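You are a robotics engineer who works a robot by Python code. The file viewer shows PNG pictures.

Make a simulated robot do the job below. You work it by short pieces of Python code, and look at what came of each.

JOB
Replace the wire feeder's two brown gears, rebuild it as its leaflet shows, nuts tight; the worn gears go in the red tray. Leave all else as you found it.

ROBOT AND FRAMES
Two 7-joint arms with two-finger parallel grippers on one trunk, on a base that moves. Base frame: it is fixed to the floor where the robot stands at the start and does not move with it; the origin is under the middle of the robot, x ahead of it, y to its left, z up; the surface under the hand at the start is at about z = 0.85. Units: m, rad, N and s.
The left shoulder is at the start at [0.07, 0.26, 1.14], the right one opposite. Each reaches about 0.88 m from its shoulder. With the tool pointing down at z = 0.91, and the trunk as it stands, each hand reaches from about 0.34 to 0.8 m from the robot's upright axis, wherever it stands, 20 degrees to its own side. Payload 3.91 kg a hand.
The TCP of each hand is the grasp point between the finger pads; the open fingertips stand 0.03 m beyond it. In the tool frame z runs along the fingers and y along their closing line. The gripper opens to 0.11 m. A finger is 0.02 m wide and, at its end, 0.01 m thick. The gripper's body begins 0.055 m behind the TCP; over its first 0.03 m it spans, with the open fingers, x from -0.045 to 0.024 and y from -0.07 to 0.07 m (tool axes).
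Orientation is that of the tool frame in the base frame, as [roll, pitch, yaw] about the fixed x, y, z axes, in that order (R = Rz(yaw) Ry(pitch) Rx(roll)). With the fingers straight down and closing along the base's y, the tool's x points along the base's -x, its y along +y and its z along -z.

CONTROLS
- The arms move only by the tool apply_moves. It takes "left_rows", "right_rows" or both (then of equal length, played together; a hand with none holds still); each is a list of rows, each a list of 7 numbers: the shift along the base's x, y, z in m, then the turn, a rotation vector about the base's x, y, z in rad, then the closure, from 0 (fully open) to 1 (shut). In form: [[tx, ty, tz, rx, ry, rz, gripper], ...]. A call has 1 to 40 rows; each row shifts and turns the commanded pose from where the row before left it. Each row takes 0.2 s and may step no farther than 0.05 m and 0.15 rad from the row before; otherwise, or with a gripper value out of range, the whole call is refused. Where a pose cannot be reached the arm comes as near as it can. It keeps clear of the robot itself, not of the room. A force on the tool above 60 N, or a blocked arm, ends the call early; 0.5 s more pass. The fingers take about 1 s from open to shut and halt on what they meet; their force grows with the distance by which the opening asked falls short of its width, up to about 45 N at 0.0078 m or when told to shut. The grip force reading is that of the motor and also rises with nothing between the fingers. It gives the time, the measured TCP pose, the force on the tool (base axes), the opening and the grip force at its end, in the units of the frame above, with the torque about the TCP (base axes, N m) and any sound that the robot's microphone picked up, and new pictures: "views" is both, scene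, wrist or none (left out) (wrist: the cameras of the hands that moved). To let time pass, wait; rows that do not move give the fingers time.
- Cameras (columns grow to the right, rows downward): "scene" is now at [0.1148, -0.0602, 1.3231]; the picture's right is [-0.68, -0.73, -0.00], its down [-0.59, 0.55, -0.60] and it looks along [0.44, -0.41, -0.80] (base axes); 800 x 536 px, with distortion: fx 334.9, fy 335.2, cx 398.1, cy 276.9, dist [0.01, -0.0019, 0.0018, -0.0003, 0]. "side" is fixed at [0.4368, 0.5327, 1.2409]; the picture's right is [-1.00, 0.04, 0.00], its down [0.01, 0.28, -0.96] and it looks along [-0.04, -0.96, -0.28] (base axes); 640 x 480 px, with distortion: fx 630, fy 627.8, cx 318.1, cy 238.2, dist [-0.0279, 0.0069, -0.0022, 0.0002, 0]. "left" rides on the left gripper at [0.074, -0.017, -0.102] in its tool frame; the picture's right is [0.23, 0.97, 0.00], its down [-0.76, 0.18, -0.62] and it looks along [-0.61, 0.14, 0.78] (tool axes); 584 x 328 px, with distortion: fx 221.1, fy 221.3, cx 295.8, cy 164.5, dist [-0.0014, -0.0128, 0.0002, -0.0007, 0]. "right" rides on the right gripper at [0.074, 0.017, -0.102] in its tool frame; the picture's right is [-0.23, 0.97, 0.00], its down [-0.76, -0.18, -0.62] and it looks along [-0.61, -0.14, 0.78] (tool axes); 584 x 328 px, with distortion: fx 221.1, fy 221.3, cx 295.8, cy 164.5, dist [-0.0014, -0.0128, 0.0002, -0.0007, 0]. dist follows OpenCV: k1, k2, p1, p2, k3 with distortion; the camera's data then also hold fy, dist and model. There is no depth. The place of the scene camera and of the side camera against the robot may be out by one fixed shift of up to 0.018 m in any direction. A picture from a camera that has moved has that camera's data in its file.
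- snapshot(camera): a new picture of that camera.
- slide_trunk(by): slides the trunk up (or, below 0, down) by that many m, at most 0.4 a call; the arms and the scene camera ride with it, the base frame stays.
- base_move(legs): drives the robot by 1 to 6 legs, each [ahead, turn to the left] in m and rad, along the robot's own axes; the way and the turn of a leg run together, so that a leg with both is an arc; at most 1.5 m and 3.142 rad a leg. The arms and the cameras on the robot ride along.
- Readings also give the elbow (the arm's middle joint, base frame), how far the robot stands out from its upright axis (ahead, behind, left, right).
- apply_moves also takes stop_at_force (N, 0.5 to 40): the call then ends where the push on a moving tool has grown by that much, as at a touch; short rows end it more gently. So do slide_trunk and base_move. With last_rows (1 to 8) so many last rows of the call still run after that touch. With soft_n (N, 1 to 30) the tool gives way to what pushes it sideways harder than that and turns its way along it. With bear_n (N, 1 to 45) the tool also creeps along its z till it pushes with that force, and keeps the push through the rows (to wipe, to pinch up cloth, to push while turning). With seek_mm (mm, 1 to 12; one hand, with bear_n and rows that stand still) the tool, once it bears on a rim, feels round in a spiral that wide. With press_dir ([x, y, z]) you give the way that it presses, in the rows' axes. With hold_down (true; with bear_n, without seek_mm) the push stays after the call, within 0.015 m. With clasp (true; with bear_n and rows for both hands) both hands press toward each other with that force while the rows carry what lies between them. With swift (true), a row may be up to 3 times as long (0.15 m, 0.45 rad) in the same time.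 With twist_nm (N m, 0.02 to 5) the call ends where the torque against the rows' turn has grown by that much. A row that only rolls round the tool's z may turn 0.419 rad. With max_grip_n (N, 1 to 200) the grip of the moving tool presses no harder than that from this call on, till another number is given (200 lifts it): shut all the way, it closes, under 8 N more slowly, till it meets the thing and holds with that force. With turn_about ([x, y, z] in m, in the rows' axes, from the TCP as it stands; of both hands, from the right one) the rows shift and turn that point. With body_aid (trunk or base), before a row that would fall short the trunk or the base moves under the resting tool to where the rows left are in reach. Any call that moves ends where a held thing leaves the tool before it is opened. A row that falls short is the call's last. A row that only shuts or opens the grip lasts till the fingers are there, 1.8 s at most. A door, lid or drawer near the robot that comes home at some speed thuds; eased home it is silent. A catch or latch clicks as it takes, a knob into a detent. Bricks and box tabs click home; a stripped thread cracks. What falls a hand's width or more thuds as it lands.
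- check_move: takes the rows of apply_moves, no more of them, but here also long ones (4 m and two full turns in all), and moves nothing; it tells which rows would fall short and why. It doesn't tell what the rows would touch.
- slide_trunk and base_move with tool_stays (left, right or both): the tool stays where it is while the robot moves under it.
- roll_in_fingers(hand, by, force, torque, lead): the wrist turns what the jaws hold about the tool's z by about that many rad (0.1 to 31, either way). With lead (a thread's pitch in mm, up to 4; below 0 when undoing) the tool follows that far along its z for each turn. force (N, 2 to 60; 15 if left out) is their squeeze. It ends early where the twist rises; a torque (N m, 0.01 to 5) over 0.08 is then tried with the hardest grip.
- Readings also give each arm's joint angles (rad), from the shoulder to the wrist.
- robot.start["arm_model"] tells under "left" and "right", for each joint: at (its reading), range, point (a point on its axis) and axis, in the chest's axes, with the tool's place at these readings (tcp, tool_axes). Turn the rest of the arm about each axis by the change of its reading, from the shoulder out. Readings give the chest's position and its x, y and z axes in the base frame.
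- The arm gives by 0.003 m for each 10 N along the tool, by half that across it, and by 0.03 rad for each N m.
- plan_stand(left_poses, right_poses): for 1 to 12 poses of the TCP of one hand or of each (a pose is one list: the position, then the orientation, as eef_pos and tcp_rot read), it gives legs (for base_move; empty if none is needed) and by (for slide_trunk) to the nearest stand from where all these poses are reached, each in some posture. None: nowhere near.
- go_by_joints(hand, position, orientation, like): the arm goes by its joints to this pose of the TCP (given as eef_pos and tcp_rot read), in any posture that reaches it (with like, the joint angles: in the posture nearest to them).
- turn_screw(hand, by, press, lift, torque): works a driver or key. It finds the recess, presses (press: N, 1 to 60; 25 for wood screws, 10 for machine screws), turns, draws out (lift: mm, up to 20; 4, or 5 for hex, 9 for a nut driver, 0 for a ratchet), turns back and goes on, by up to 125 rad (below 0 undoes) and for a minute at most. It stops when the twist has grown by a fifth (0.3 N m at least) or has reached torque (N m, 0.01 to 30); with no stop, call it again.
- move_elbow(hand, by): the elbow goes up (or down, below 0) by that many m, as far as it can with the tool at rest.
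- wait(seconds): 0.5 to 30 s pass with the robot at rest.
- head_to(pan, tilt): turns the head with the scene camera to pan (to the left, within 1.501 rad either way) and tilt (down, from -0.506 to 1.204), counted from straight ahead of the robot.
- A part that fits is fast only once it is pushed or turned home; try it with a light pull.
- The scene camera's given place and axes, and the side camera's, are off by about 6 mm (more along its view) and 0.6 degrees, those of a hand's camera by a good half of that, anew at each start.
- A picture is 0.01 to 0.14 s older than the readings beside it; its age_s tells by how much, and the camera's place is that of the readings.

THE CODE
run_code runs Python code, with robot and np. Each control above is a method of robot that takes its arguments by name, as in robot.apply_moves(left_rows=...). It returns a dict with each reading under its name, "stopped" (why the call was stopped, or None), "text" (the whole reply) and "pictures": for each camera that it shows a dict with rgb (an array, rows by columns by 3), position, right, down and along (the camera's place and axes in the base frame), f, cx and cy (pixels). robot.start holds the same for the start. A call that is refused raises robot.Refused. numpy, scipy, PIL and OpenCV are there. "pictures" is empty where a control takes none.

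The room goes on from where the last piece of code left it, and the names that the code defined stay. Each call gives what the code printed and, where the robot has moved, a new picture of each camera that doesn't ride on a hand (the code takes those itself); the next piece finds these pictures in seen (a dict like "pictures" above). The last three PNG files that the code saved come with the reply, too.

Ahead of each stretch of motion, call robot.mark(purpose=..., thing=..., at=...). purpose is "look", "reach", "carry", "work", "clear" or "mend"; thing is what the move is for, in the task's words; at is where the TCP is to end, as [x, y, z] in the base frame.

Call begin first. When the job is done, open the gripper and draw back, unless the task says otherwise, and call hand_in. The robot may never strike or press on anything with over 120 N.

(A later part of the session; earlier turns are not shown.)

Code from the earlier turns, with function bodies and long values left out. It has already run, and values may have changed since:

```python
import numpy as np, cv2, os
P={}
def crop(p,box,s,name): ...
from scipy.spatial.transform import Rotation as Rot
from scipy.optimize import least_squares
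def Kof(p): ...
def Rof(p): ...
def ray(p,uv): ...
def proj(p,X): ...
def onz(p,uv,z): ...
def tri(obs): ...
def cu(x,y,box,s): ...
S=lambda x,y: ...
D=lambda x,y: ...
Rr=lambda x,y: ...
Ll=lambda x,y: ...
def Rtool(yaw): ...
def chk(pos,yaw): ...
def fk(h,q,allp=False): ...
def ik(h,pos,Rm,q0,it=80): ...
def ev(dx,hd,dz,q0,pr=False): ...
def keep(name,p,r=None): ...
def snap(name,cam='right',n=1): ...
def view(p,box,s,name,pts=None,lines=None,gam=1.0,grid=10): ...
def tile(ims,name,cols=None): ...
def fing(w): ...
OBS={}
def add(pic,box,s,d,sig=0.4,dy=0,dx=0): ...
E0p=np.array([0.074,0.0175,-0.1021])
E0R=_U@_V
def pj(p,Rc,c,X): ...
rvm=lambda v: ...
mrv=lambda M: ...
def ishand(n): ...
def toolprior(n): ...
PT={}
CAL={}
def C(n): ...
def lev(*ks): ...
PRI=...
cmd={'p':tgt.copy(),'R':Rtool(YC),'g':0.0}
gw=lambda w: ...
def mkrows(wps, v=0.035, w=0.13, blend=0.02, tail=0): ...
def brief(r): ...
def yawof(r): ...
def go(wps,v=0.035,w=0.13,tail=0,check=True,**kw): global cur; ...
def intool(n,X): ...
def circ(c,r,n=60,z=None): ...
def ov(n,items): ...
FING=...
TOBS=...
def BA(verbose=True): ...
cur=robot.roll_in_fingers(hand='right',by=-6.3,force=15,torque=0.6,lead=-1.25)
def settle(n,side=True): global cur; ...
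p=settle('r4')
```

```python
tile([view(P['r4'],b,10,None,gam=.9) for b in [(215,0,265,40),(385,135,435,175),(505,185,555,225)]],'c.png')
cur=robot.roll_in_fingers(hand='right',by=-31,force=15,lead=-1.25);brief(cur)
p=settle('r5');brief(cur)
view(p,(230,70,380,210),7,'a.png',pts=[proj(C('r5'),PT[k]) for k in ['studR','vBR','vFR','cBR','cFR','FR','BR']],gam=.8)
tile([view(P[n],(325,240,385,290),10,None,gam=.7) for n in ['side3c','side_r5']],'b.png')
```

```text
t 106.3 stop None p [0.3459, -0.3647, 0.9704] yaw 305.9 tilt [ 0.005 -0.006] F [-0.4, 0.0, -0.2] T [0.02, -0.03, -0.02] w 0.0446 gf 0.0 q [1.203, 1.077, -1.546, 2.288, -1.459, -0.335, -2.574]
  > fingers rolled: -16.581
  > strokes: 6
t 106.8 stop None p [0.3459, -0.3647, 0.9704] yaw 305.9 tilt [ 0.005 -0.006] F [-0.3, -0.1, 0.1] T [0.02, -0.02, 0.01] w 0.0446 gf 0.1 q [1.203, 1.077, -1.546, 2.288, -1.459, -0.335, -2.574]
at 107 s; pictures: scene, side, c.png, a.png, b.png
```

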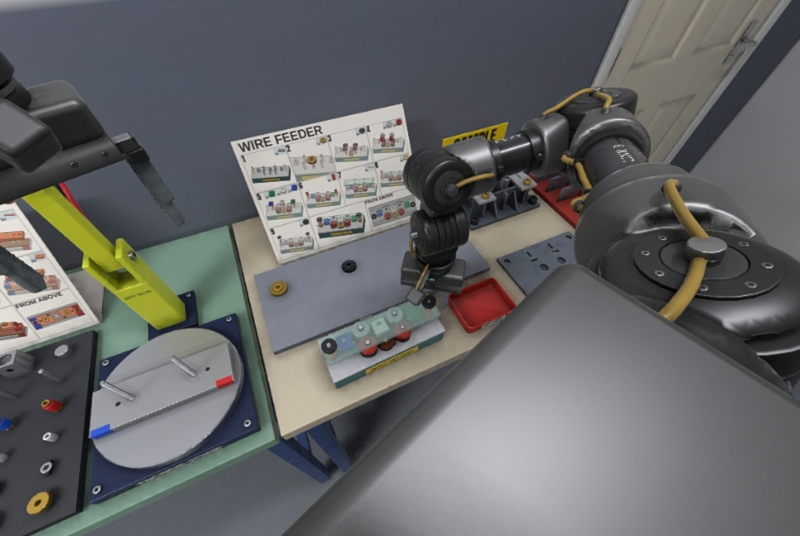

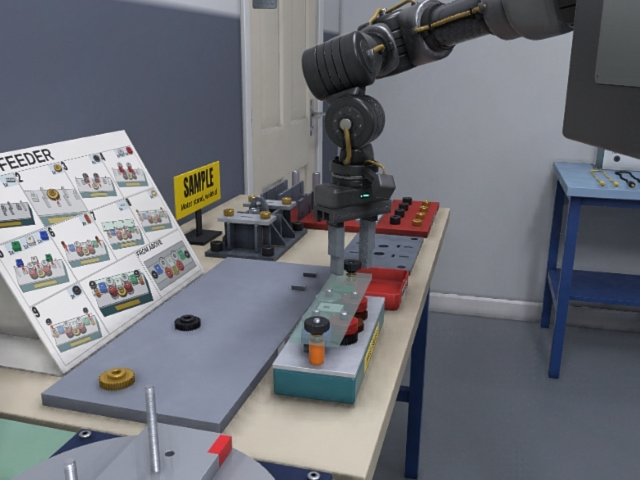

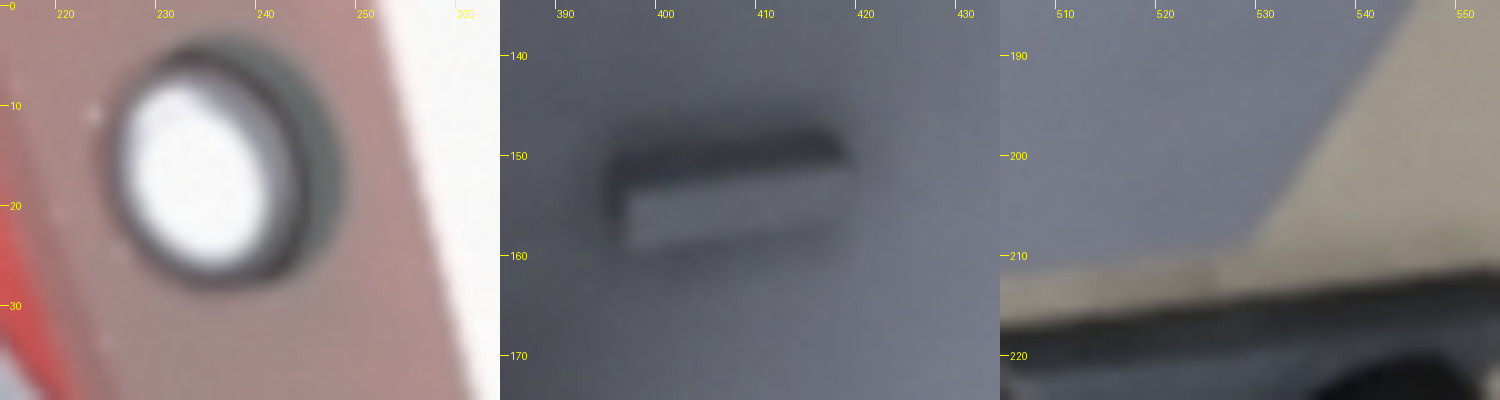

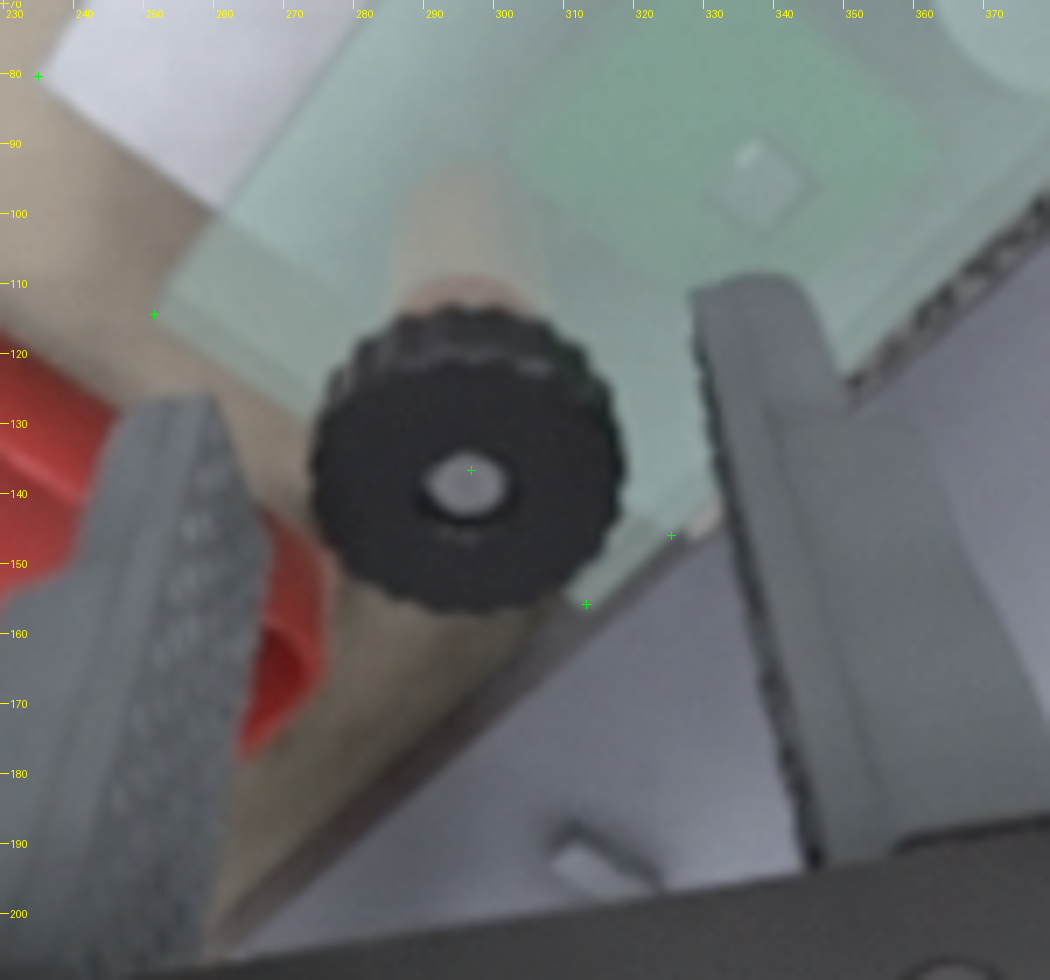

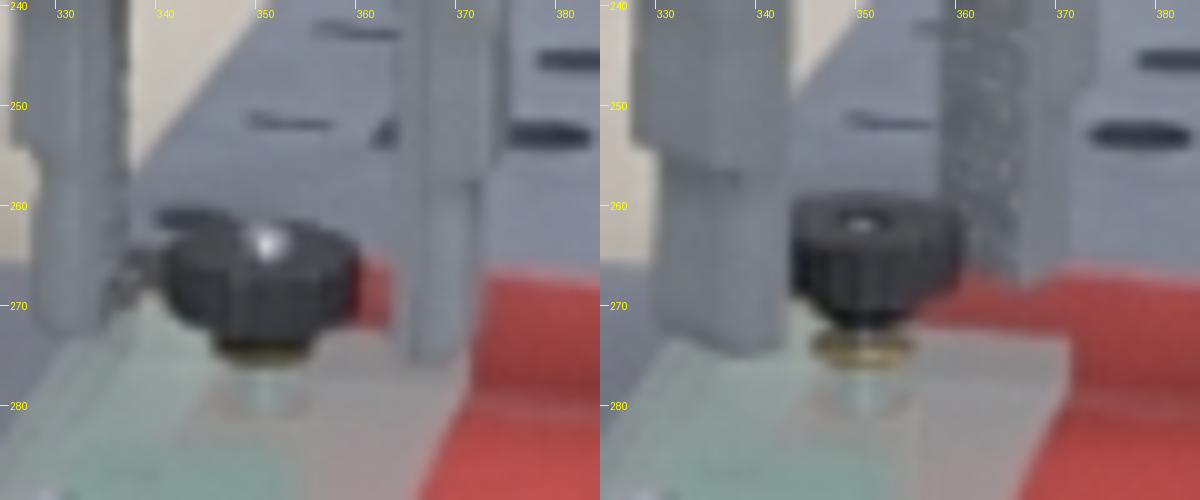

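```python
add('r4',(215,0),10,dict(FR=(197,177)),sig=0.5)
add('r4',(385,135),10,dict(rib1=(741,207)),dx=500,sig=0.5)
add('r4',(505,185),10,dict(mBR=(1243,250)),dx=1000,sig=0.8)
add('r5',(230,70),7,dict(cFR=(38,80),vFR=(152,313),vBR=(588,612)),sig=0.6)
BA(['studR','studL','FR','BR','vBR','cBR','mFR','rib1'])
cur=robot.roll_in_fingers(hand='right',by=-31,force=15,lead=-1.25);brief(cur)
p=settle('r6');brief(cur)
view(p,(230,70,380,210),7,'a.png',pts=[proj(C('r6'),PT[k]) for k in ['studR','vBR','vFR','cBR','cFR','FR','BR']],gam=.8)
tile([view(P[n],(325,240,385,290),10,None,gam=.7) for n in ['side3c','side_r6']],'b.png')
```

```text
cost 31.2 n 154 E [-0.4637  0.2478  0.0228 -1.4477  5.8288  4.9215] sd [0.3989 0.3367 0.5873 1.7659 2.0635 1.4101] fz [-0.402  -0.0003  0.5692]
right0 [ 0.4 -0.1  0.5  0.  -0.2 -0.2] rms 0.16 []
right1 [-0.   0.3  0.   0.3  0.  -0.5] rms 0.26 []
r2 [ 0.4 -0.6 -0.  -0.2 -0.2  0.1] rms 0.14 []
scene0 [-1.3 -5.   2.4 -4.5  0.6  5.6] rms 0.22 []
side0 [ -4.  -18.5  -2.7  -4.   -5.8   5.9] rms 0.31 [('wFL', [-1.3, 0.3])]
r3c [-0.4  0.3 -0.1 -0.1 -0.2  0.3] rms 0.19 []
r4 [-0.3  0.  -0.1  0.2  0.2 -0. ] rms 0.2 []
r5 [-0.   0.1 -0.2  0.   0.   0. ] rms 0.38 []
studR [ 0.3464 -0.3644  0.949 ] [0.3 0.3 0.7]
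studL [ 0.4054 -0.1571  0.949 ] [0.7 0.9 0.7]
FR [ 0.3478 -0.2926  0.931 ] [0.4 0.4 0.7]
BR [ 0.3826 -0.3025  0.931 ] [0.4 0.4 0.7]
vBR [ 0.3697 -0.3861  0.9309] [0.4 0.3 0.8]
cBR [ 0.3892 -0.3947  0.8939] [0.4 0.3 0.8]
mFR [ 0.3477 -0.5974  0.8638] [0.8 1.4 1.6]
rib1 [ 0.4235 -0.4813  0.8705] [0.6 0.9 1.3]
t 156.6 stop it has come off its thread and is still held p [0.3467, -0.3655, 0.9745] yaw 306.1 tilt [-0.002  0.006] F [-0.9, 0.4, -0.7] T [-0.01, 0.02, 0.02] w 0.0284 gf 12.6 q [1.484, 1.068, -1.909, 2.299, -1.276, -0.3, -2.58]
  > fingers rolled: -6.301
  > strokes: 5
  > stopped: it has come off its thread and is still held
t 157.1 stop None p [0.346, -0.3649, 0.9755] yaw 306.2 tilt [-0.003  0.008] F [-0.9, 0.8, -0.4] T [0.01, -0.02, 0.02] w 0.0284 gf 43.7 q [1.485, 1.07, -1.908, 2.299, -1.278, -0.297, -2.58]
at 157 s; pictures: scene, side, a.png, b.png
```

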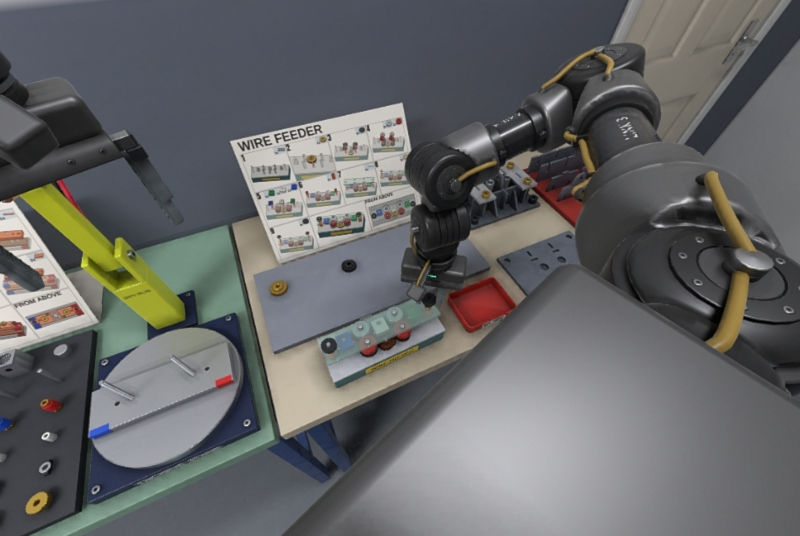

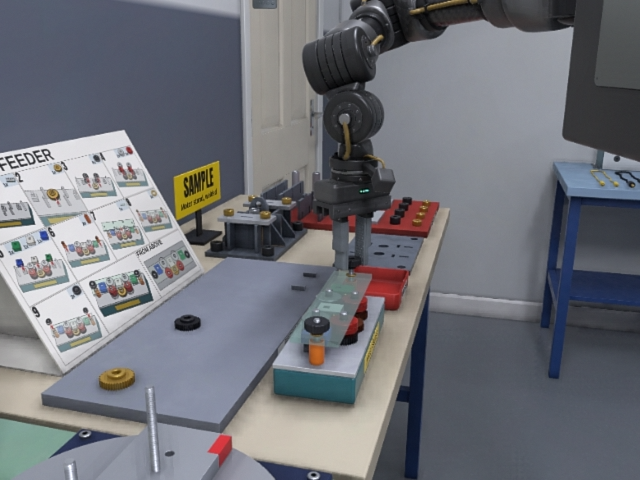

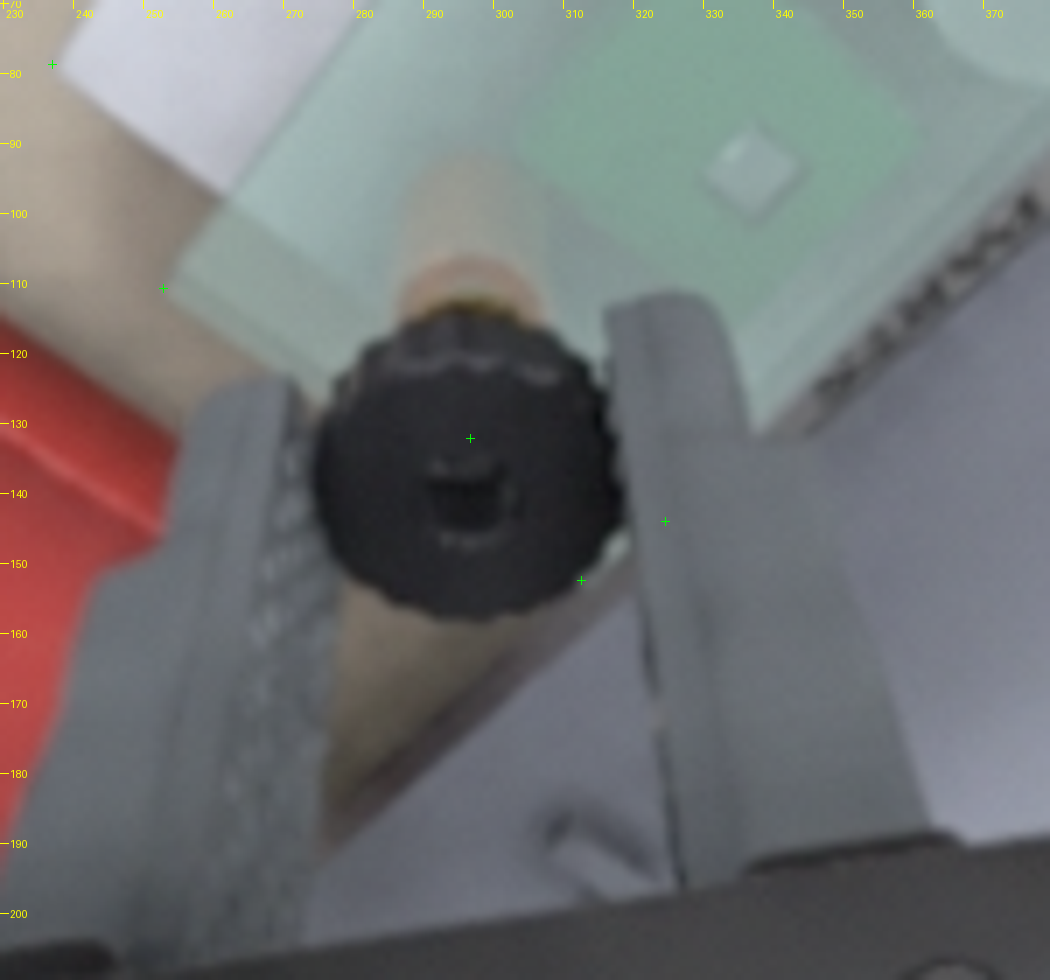

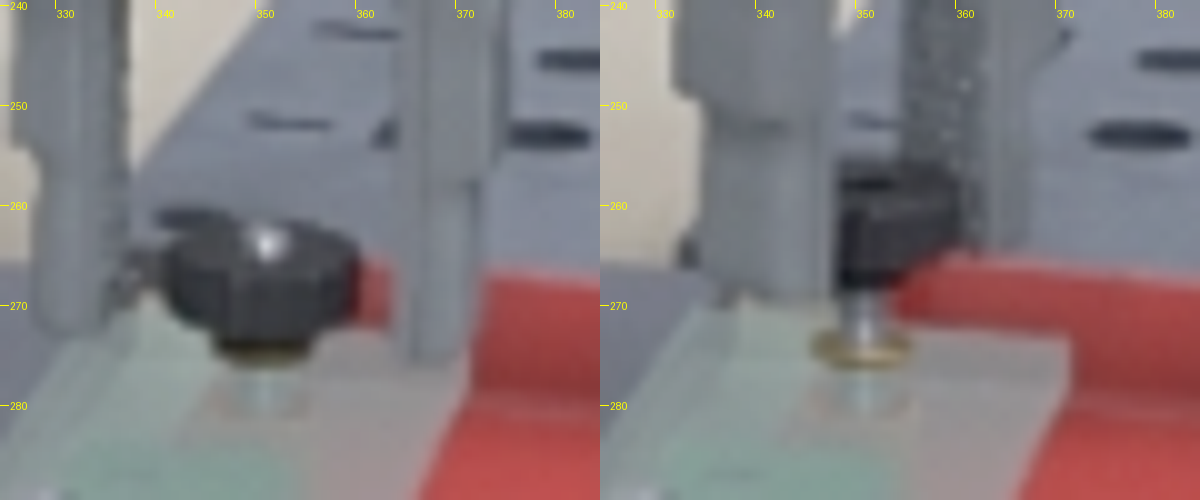

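```python
O=(PT['studR']+PT['studL'])/2;U=PT['studL']-PT['studR'];U[2]=0;U/=np.linalg.norm(U);V=np.array([U[1],-U[0],0])
def W(u,v,z): return np.array([O[0],O[1],0])+u*U+v*V+[0,0,z]
def UV(X): d=np.array(X)-O;return np.array([d@U,d@V,X[2]])
for k in PT: print(k,UV(PT[k]))
YC=np.arctan2(U[1],U[0]);D2=np.radians
def sync(r=None,g=None):
    r=r or cur
    cmd['p']=np.array(r['right_eef_pos']);cmd['R']=Rtool(yawof(r))
    if g is not None: cmd['g']=g
sync(g=1.0)
NR=W(-0.12,0.10,0.9)
robot.mark(purpose='carry',thing='right nut to the mat',at=[*NR[:2],0.896])
up=cmd['p']+[0,0,0.022]
go([(up,None,None),(W(-0.12,0.07,0.985),YC+D2(190),None),(W(-0.12,0.10,0.95),YC+D2(180),None),(W(-0.12,0.10,0.903),None,None)],v=0.03)
go([(W(-0.12,0.10,0.892),None,None)],v=0.002,stop_at_force=2.5)
p=settle('r7');brief(cur)
view(p,(230,70,380,210),7,'a.png',gam=.8)
view(P['side_r7'],(250,250,340,330),10,'b.png',gam=.7)
```

```text
studR [-0.1077  0.      0.949 ]
BR [-0.0383  0.0179  0.931 ]
BL [0.0375 0.0177 0.931 ]
FL [ 0.0378 -0.0184  0.9311]
cBR [-0.1252  0.0496  0.8939]
cBL [0.1239 0.0486 0.8939]
vBR [-0.1222  0.0284  0.9309]
wFR [-0.0145 -0.0081  0.9213]
wFL [ 0.0131 -0.0082  0.9213]
wBL [0.0131 0.0237 0.9213]
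wBR [-0.0141  0.0237  0.9213]
mFR [-0.3315  0.0652  0.8638]
rib2 [-0.2689  0.1039  0.8705]
rib1 [-0.199   0.1063  0.8705]
studL [0.1077 0.     0.949 ]
vBL [0.1209 0.0285 0.931 ]
mFL [0.2153 0.0802 0.8638]
mBR [-0.3396  0.2887  0.8638]
black [-0.0112  0.2197  0.8803]
FR [-0.0383 -0.0183  0.931 ]
pin [-0.0001 -0.0187  0.9064]
cFR [-0.1245 -0.0494  0.894 ]
vFR [-0.1221 -0.0288  0.9309]
cFL [ 0.124  -0.0496  0.8939]
brass [0.1634 0.2303 0.8818]
t 159.8 stop None p [0.4395, -0.4021, 0.9038] yaw 254.0 tilt [0.006 0.007] F [0.8, 0.3, -0.7] T [0.0, 0.01, -0.01] w 0.0284 gf 42.5 q [1.349, 0.974, -1.906, 1.784, -1.073, -0.225, -2.091]
  > right joints allow a turn about the tool's z of: [5.061, -0.873]
t 161.5 stop stopped in row 6 (right hand): the force on the tool changed by as much as was asked; the commanded pose now lies on the row's line, as far along as the tool got p [0.4399, -0.4034, 0.8979] yaw 254.0 tilt [0.006 0.007] F [-0.7, 0.2, 1.1] T [0.02, 0.01, -0.01] w 0.0284 gf 42.5 q [1.337, 0.969, -1.906, 1.768, -1.063, -0.227, -2.101]
  > right joints allow a turn about the tool's z of: [5.236, -0.873]
  > stopped in row 6 (right hand): the force on the tool changed by as much as was asked; the commanded pose now lies on the row's line, as far along as the tool got
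t 162.0 stop None p [0.4395, -0.403, 0.8979] yaw 254.0 tilt [0.006 0.007] F [0.3, 0.7, 1.3] T [-0.01, -0.03, 0.02] w 0.0284 gf 43.0 q [1.337, 0.969, -1.906, 1.772, -1.063, -0.229, -2.098]
at 162 s; pictures: scene, side, a.png, b.png
```

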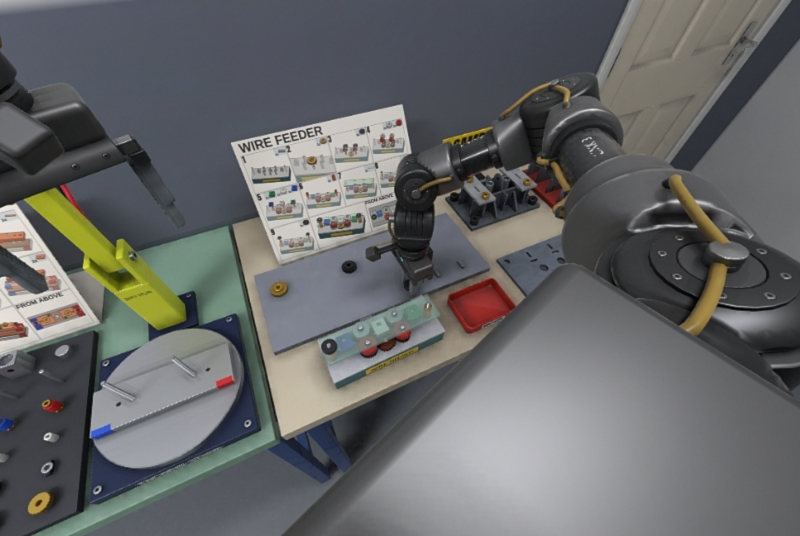

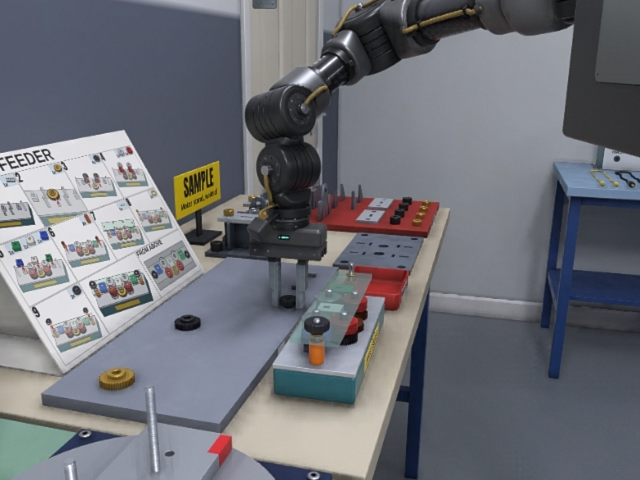

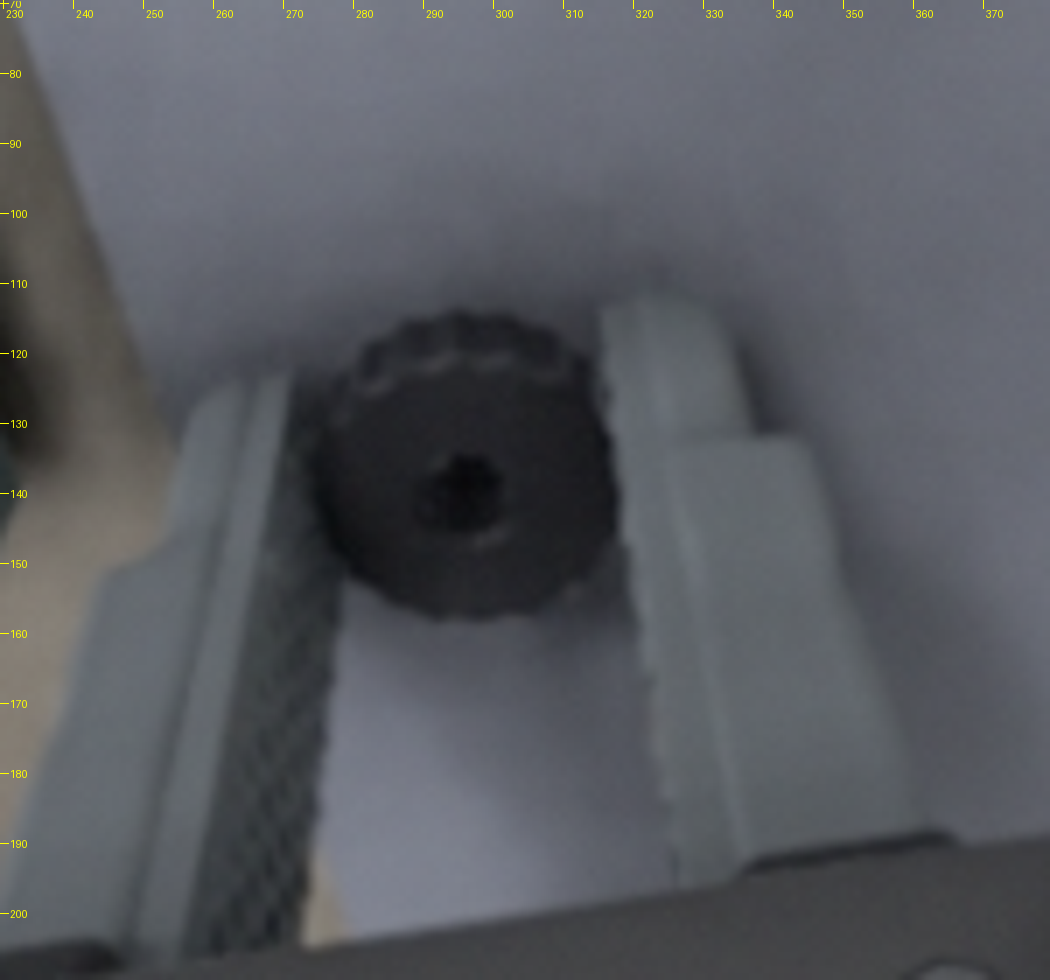

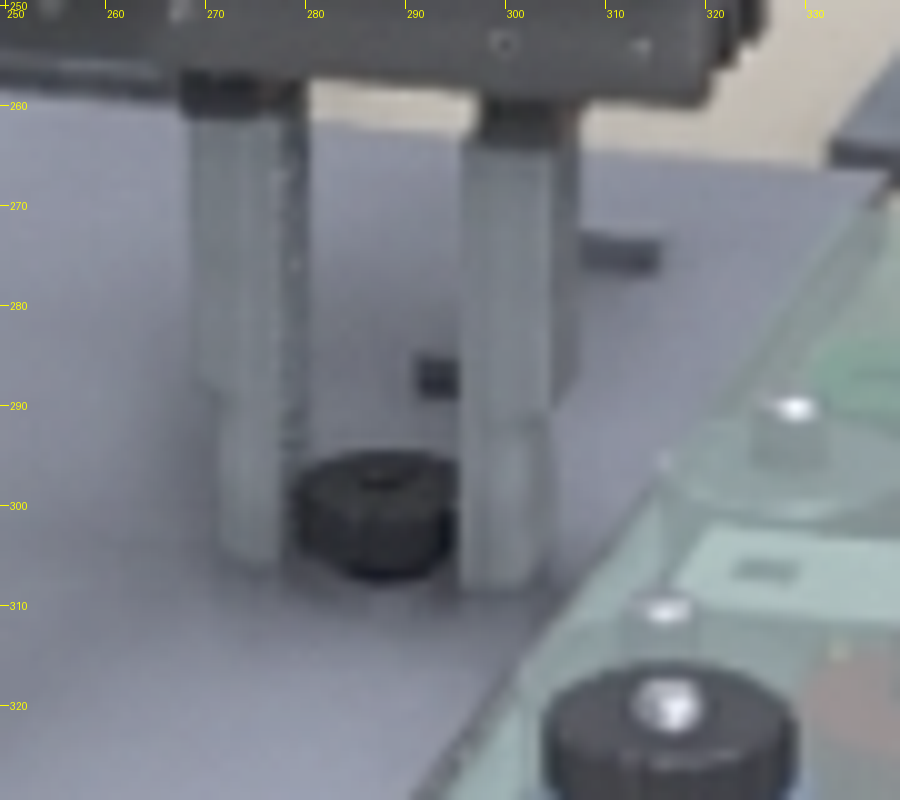

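```python
c=C('r7');PLACED={'nutR':(c['tt'].copy(),yawof(cur))};print(c['tt'])
cmd['R']=Rot.from_rotvec([0.0035,-0.003,0])*cmd['R']
def grip(g,**kw):
    global cur
    cur=robot.apply_moves(right_rows=[[0,0,0,0,0,0,float(g)]],**kw);cmd['g']=g;brief(cur);return cur
robot.mark(purpose='clear',thing='right nut',at=[*NR[:2],0.96])
grip(gw(0.042))
sL=PT['studL']
robot.mark(purpose='reach',thing='left nut of the wire feeder',at=[sL[0],sL[1],0.965])
go([(W(-0.12,0.10,0.93),None,None),(W(-0.08,0.10,0.975),YC+D2(165),None),(W(0.06,0.04,1.005),YC+D2(110),None),(W(0.1077,0,1.0),YC+D2(90),None)],v=0.035)
p=settle('r8');brief(cur)
view(p,(0,0,584,230),2.6,'a.png',pts=[proj(C('r8'),PT[k]) for k in PT],gam=.8)
```

```text
[ 0.4396 -0.4031  0.8984]
t 162.6 stop None p [0.4395, -0.4033, 0.8975] yaw 254.0 tilt [0.003 0.004] F [0.2, -0.2, -0.5] T [-0.02, 0.05, 0.01] w 0.042 gf 0.1 q [1.337, 0.967, -1.908, 1.768, -1.068, -0.229, -2.098]
  > right joints allow a turn about the tool's z of: [5.236, -0.873]
t 166.1 stop None p [0.4061, -0.1553, 0.9985] yaw 164.2 tilt [-0.    -0.005] F [0.2, 0.2, 0.2] T [0.0, -0.04, -0.01] w 0.042 gf 0.0 q [1.607, 0.379, -1.948, 2.136, -1.246, -0.162, 0.429]
  > right joints allow a turn about the tool's z of: [2.443, -3.491]
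t 166.6 stop None p [0.406, -0.1552, 0.9984] yaw 164.4 tilt [-0.    -0.004] F [0.3, 0.1, 0.8] T [0.0, -0.04, 0.0] w 0.042 gf 0.0 q [1.607, 0.379, -1.948, 2.136, -1.246, -0.162, 0.428]
at 167 s; pictures: scene, side, a.png
```

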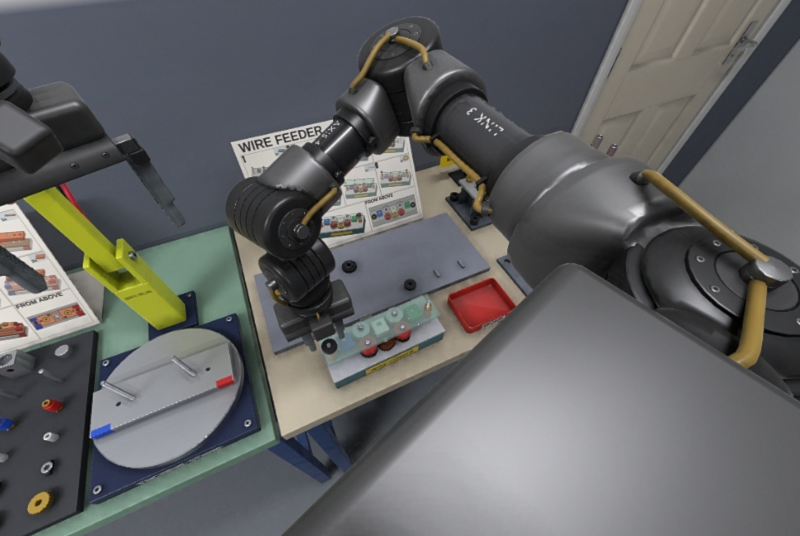

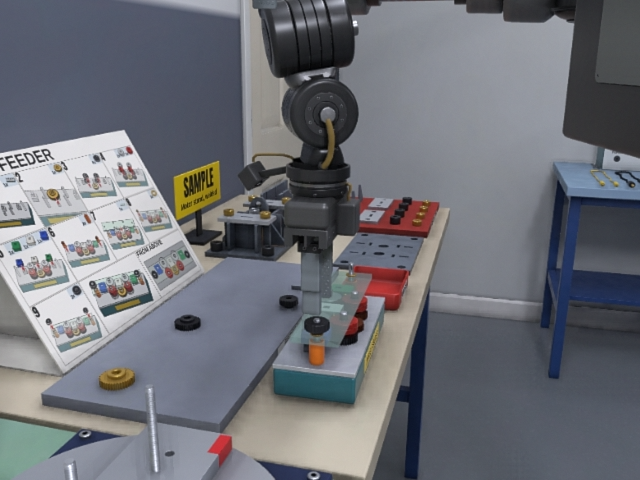

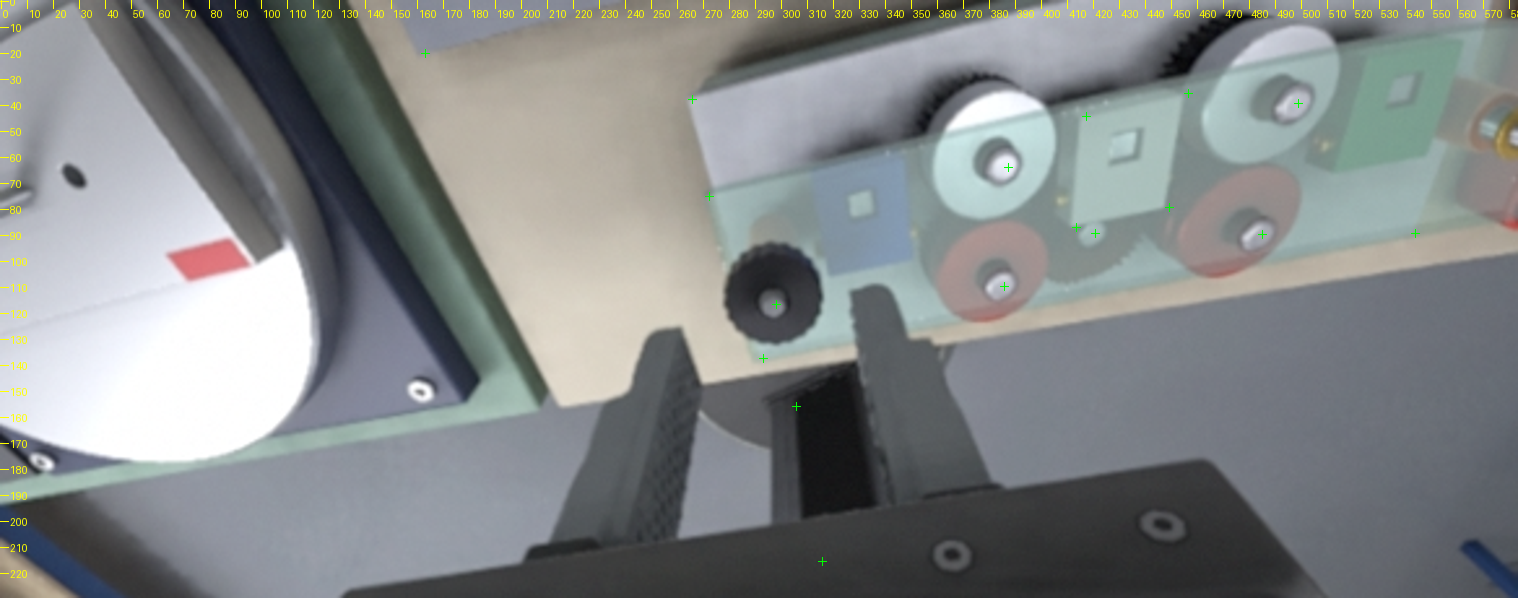

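```python
view(p,(250,20,410,150),8,'a.png',gam=.9)
view(p,(395,0,584,125),7,'b.png',gam=1.2)
```

```text
at 167 s; pictures: a.png, b.png
```

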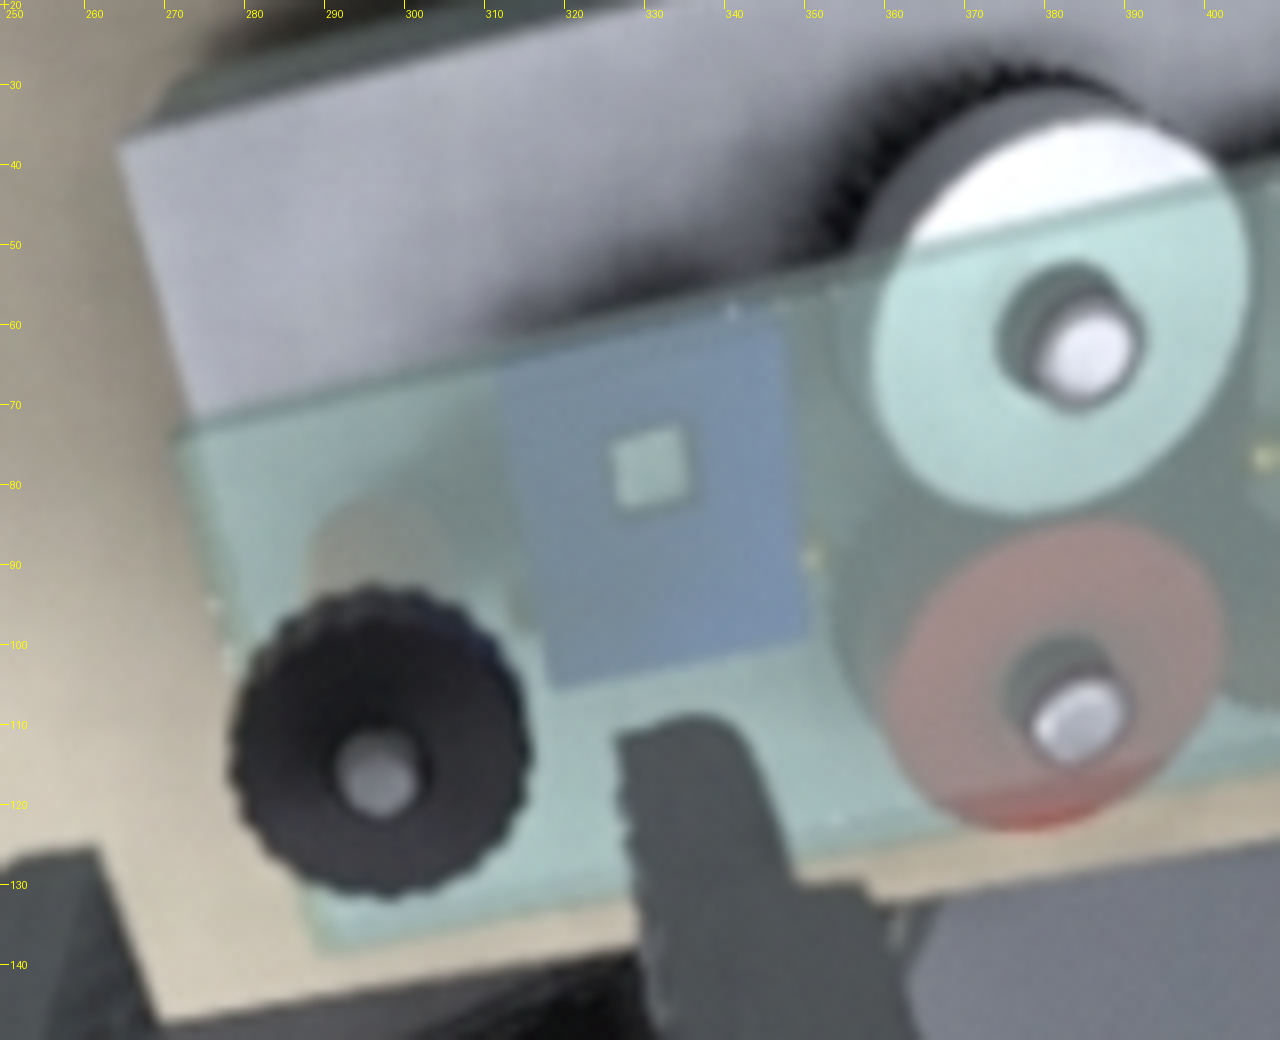

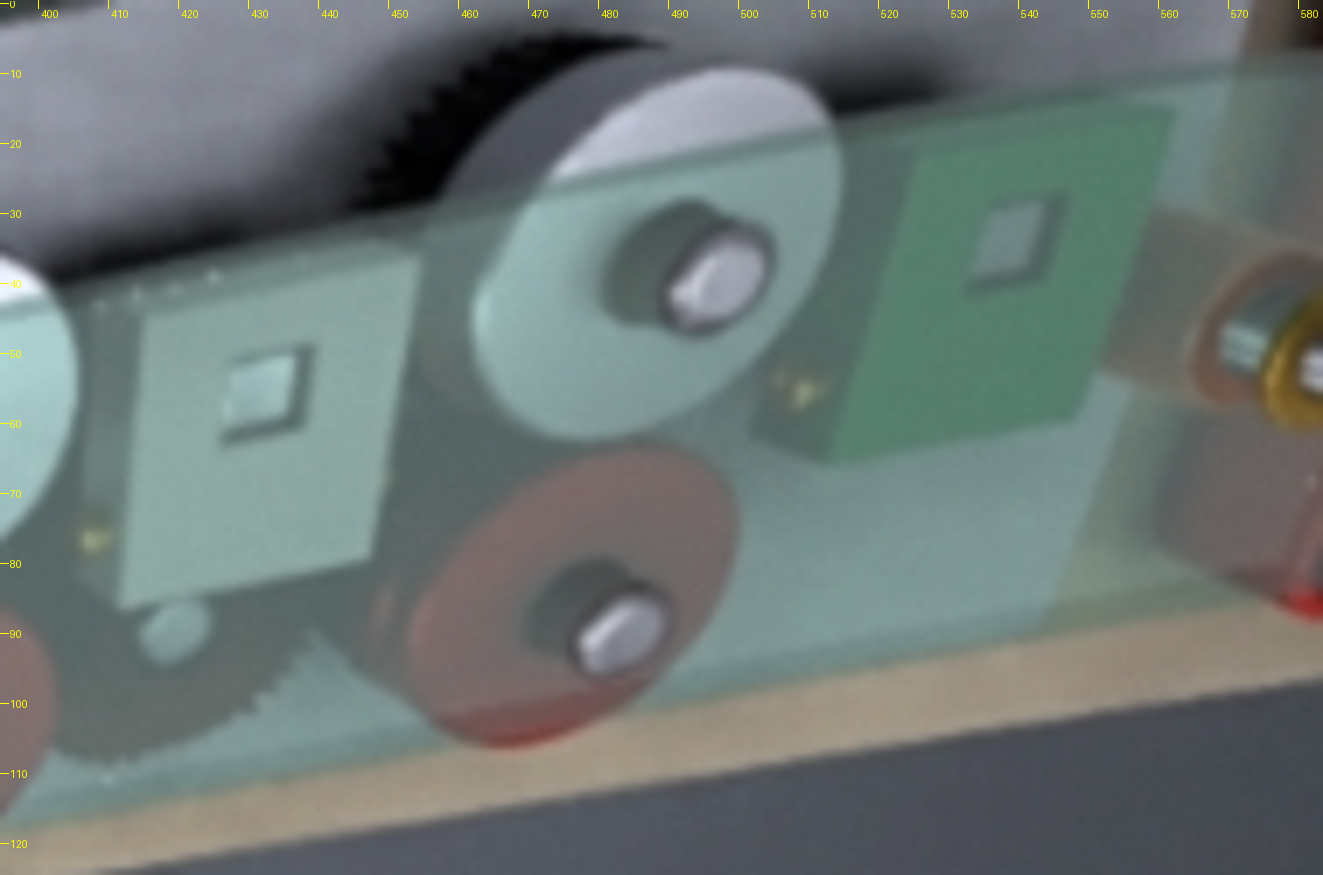

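```python
add('r8',(250,20),8,dict(studL=(379,782),BL=(1087,353),FL=(1080,721),cBL=(116,149),vBL=(167,440),vFL=(319,959)),sig=0.35)
add('r8',(395,0),7,dict(BR=(719,279),FR=(622,632),pin=(176,628),wBL=(143,319),wBR=(421,256),wFR=(369,557),wFL=(118,611)),sig=0.4)
BA(['studR','studL','FR','BR','FL','BL','pin','wFR','vBR','cBR','mFR','rib1'])
c=C('r8');print(c['tt'],cmd['p'],c['Rt'][:,2]);print(intool('r8',PT['studL']))
```

```text
cost 35.6 n 178 E [-0.2408  0.1661 -0.2026 -1.0894  5.0846  4.4604] sd [0.3537 0.2972 0.5471 1.6563 1.7491 1.2524] fz [-0.3818  0.0115  0.65  ]
right0 [ 0.5 -0.1  0.4 -0.  -0.2 -0.1] rms 0.18 []
right1 [ 0.   0.2  0.1  0.4 -0.1 -0.5] rms 0.28 []
r2 [ 0.4 -0.5  0.  -0.2 -0.2  0.1] rms 0.16 []
scene0 [-2.2 -4.1  3.  -4.9  1.1  5.4] rms 0.22 []
side0 [ -3.9 -15.6  -2.2  -4.4  -5.7   5.5] rms 0.33 [('wFL', [-1.4, 0.5])]
r3c [-0.4  0.3 -0.2 -0.1 -0.2  0.3] rms 0.18 []
r4 [-0.2  0.2 -0.2  0.3  0.3 -0. ] rms 0.22 []
r5 [-0.   0.2 -0.3  0.1  0.   0. ] rms 0.4 []
r8 [-0.2 -0.4  0.1 -0.2  0.1 -0. ] rms 0.14 []
studR [ 0.3464 -0.3643  0.9489] [0.3 0.3 0.6]
studL [ 0.4053 -0.1565  0.9489] [0.5 0.5 0.7]
FR [ 0.3478 -0.2922  0.9308] [0.3 0.3 0.6]
BR [ 0.3828 -0.3022  0.9308] [0.3 0.3 0.6]
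FL [ 0.3686 -0.2189  0.9309] [0.4 0.4 0.6]
BL [ 0.4035 -0.229   0.9308] [0.4 0.4 0.6]
pin [ 0.358  -0.2555  0.9062] [0.4 0.4 0.8]
wFR [ 0.3643 -0.272   0.9209] [0.3 0.4 0.6]
vBR [ 0.3698 -0.386   0.9306] [0.3 0.3 0.7]
cBR [ 0.3894 -0.3947  0.8936] [0.3 0.3 0.7]
mFR [ 0.3478 -0.5974  0.8637] [0.8 1.4 1.6]
rib1 [ 0.4237 -0.4813  0.8703] [0.6 0.9 1.3]
[ 0.4055 -0.1561  0.9997] [ 0.4054 -0.1572  1.    ] [-0.0007 -0.0037 -1.    ]
[-0.0001  0.0002  0.0508]
at 167 s; pictures: none, as the robot has not moved
```

```python
cmd['p']=c['tt'].copy();sL=PT['studL']
go([((sL[0],sL[1],0.965),None,gw(0.037))],v=0.02)
robot.mark(purpose='work',thing='left nut: undo',at=[sL[0],sL[1],0.974])
cur=robot.roll_in_fingers(hand='right',by=-31,force=15,torque=0.6,lead=-1.25);brief(cur)
p=settle('r9');brief(cur)
view(p,(230,70,380,210),7,'a.png',pts=[proj(C('r9'),PT[k]) for k in PT],gam=.8)
tile([view(P[n],(287,295,347,355),10,None,gam=.7) for n in ['side3c','side_r9']],'b.png')
```

```text
t 167.7 stop None p [0.4037, -0.1567, 0.9648] yaw 164.4 tilt [-0.002 -0.003] F [1.2, 0.4, 0.5] T [0.01, 0.02, -0.01] w 0.0371 gf 0.1 q [1.531, 0.374, -1.976, 2.075, -1.22, -0.23, 0.372]
  > right joints allow a turn about the tool's z of: [2.618, -3.316]
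t 231.0 stop None p [0.4055, -0.1576, 0.968] yaw 334.8 tilt [ 0.007 -0.005] F [0.3, -0.4, -0.6] T [0.02, 0.0, -0.01] w 0.0452 gf 0.1 q [1.393, 0.41, -1.799, 2.049, -1.381, -0.288, -2.642]
  > fingers rolled: -15.533
  > strokes: 6
t 231.5 stop None p [0.4055, -0.1576, 0.968] yaw 334.8 tilt [ 0.007 -0.005] F [1.1, 0.3, 0.5] T [0.02, 0.01, 0.01] w 0.0452 gf 0.0 q [1.393, 0.41, -1.799, 2.049, -1.381, -0.288, -2.642]
at 232 s; pictures: scene, side, a.png, b.png
```

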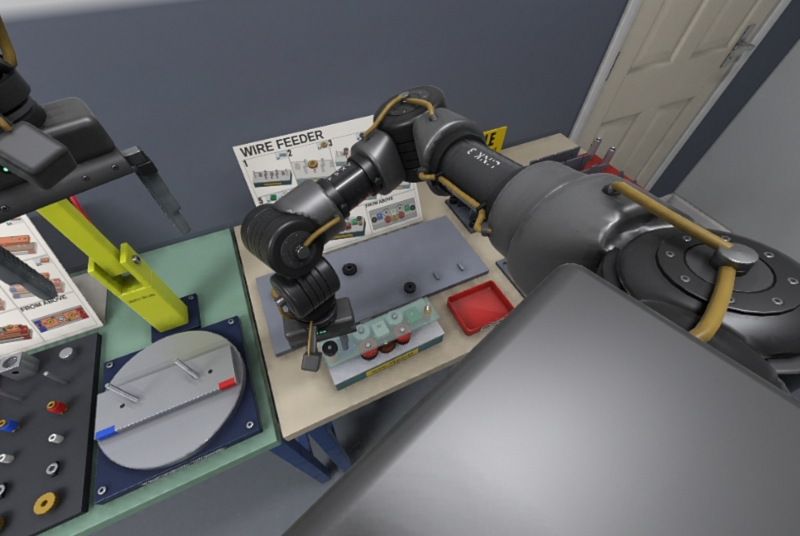

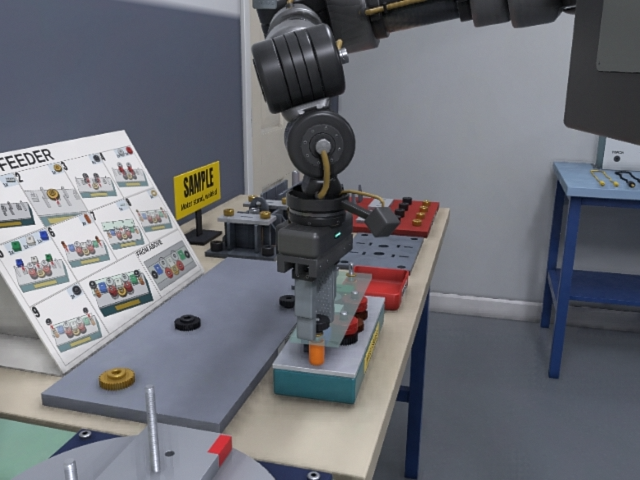

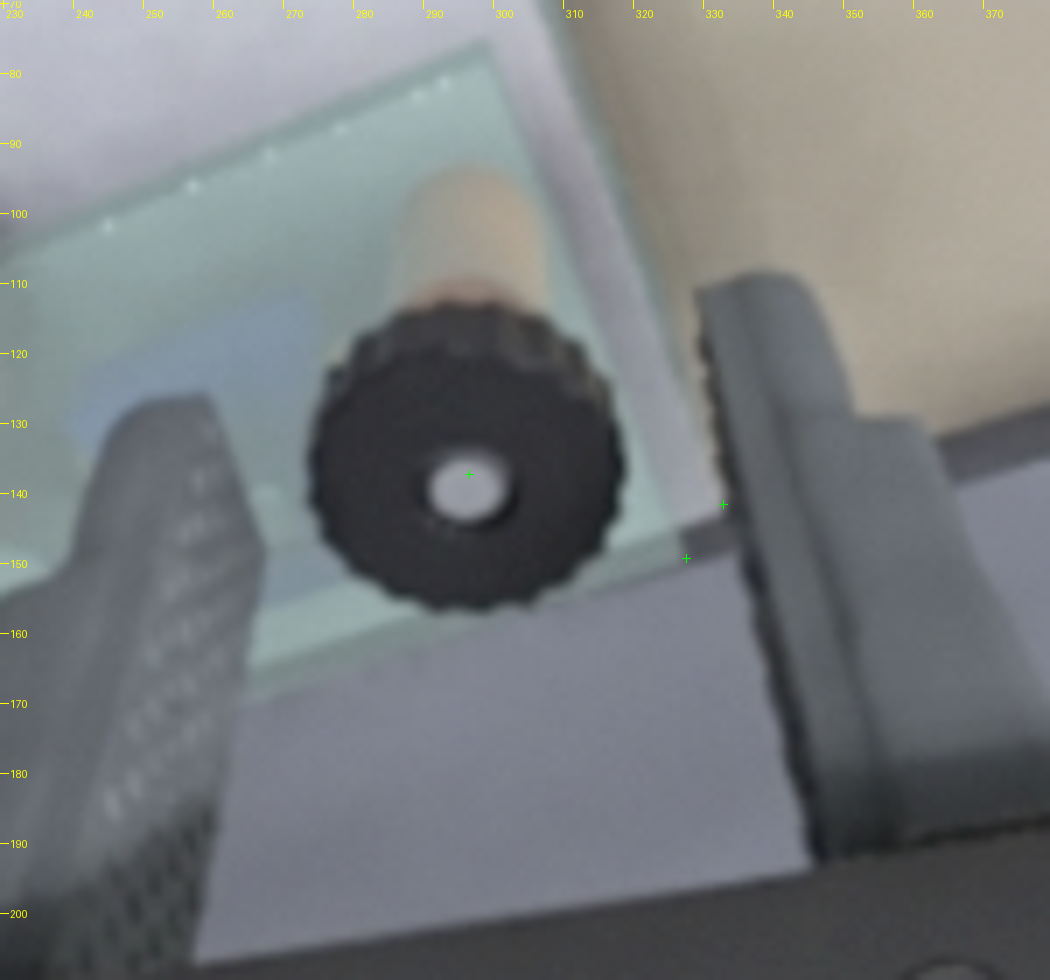

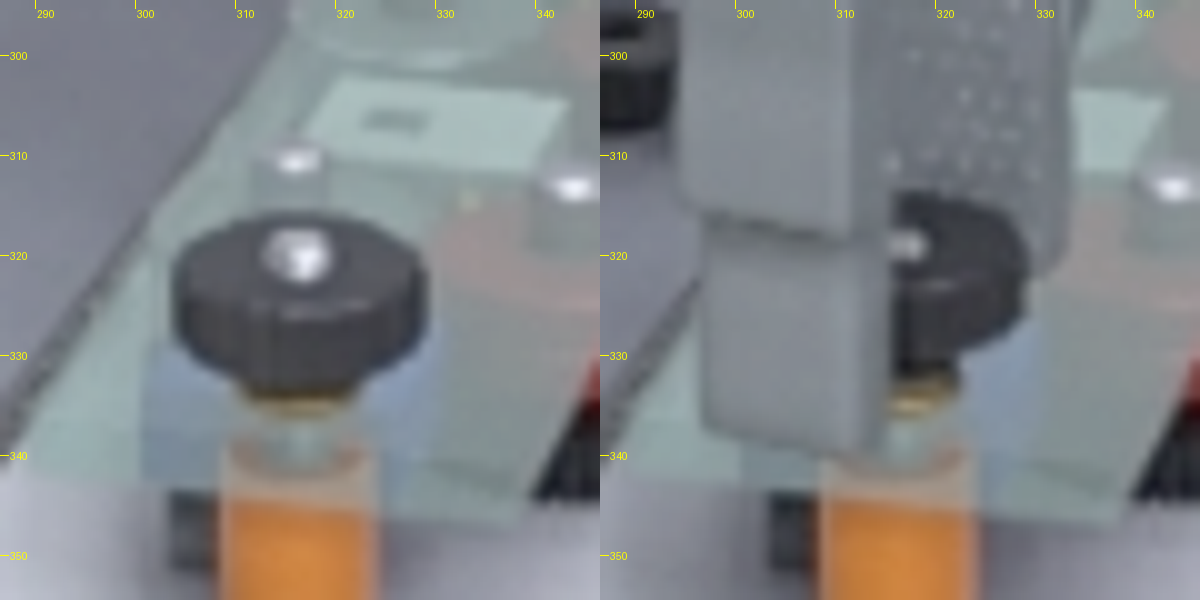

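```python
cur=robot.roll_in_fingers(hand='right',by=-31,force=15,lead=-1.25);brief(cur)
p=settle('r10');brief(cur);print(cur['chest position'])
view(p,(230,70,380,210),7,'a.png',pts=[proj(C('r10'),PT[k]) for k in PT],gam=.8)
tile([view(P[n],(287,295,347,355),10,None,gam=.7) for n in ['side3c','side_r10']],'b.png')
```

```text
t 301.7 stop it has come off its thread and is still held p [0.4047, -0.1581, 0.9758] yaw 335.2 tilt [0.002 0.011] F [0.5, -0.4, -0.4] T [0.0, 0.0, 0.04] w 0.0287 gf 12.8 q [1.471, 0.4, -1.916, 2.061, -1.258, -0.262, -2.644]
  > fingers rolled: -15.708
  > strokes: 6
  > stopped: it has come off its thread and is still held
t 302.2 stop None p [0.4052, -0.1562, 0.9765] yaw 335.2 tilt [-0.     0.012] F [-0.7, 0.8, -0.7] T [0.0, -0.04, 0.03] w 0.028 gf 42.6 q [1.471, 0.4, -1.916, 2.063, -1.258, -0.26, -2.641]
[0.001, -0.0006, 1.3615]
at 302 s; pictures: scene, side, a.png, b.png
```

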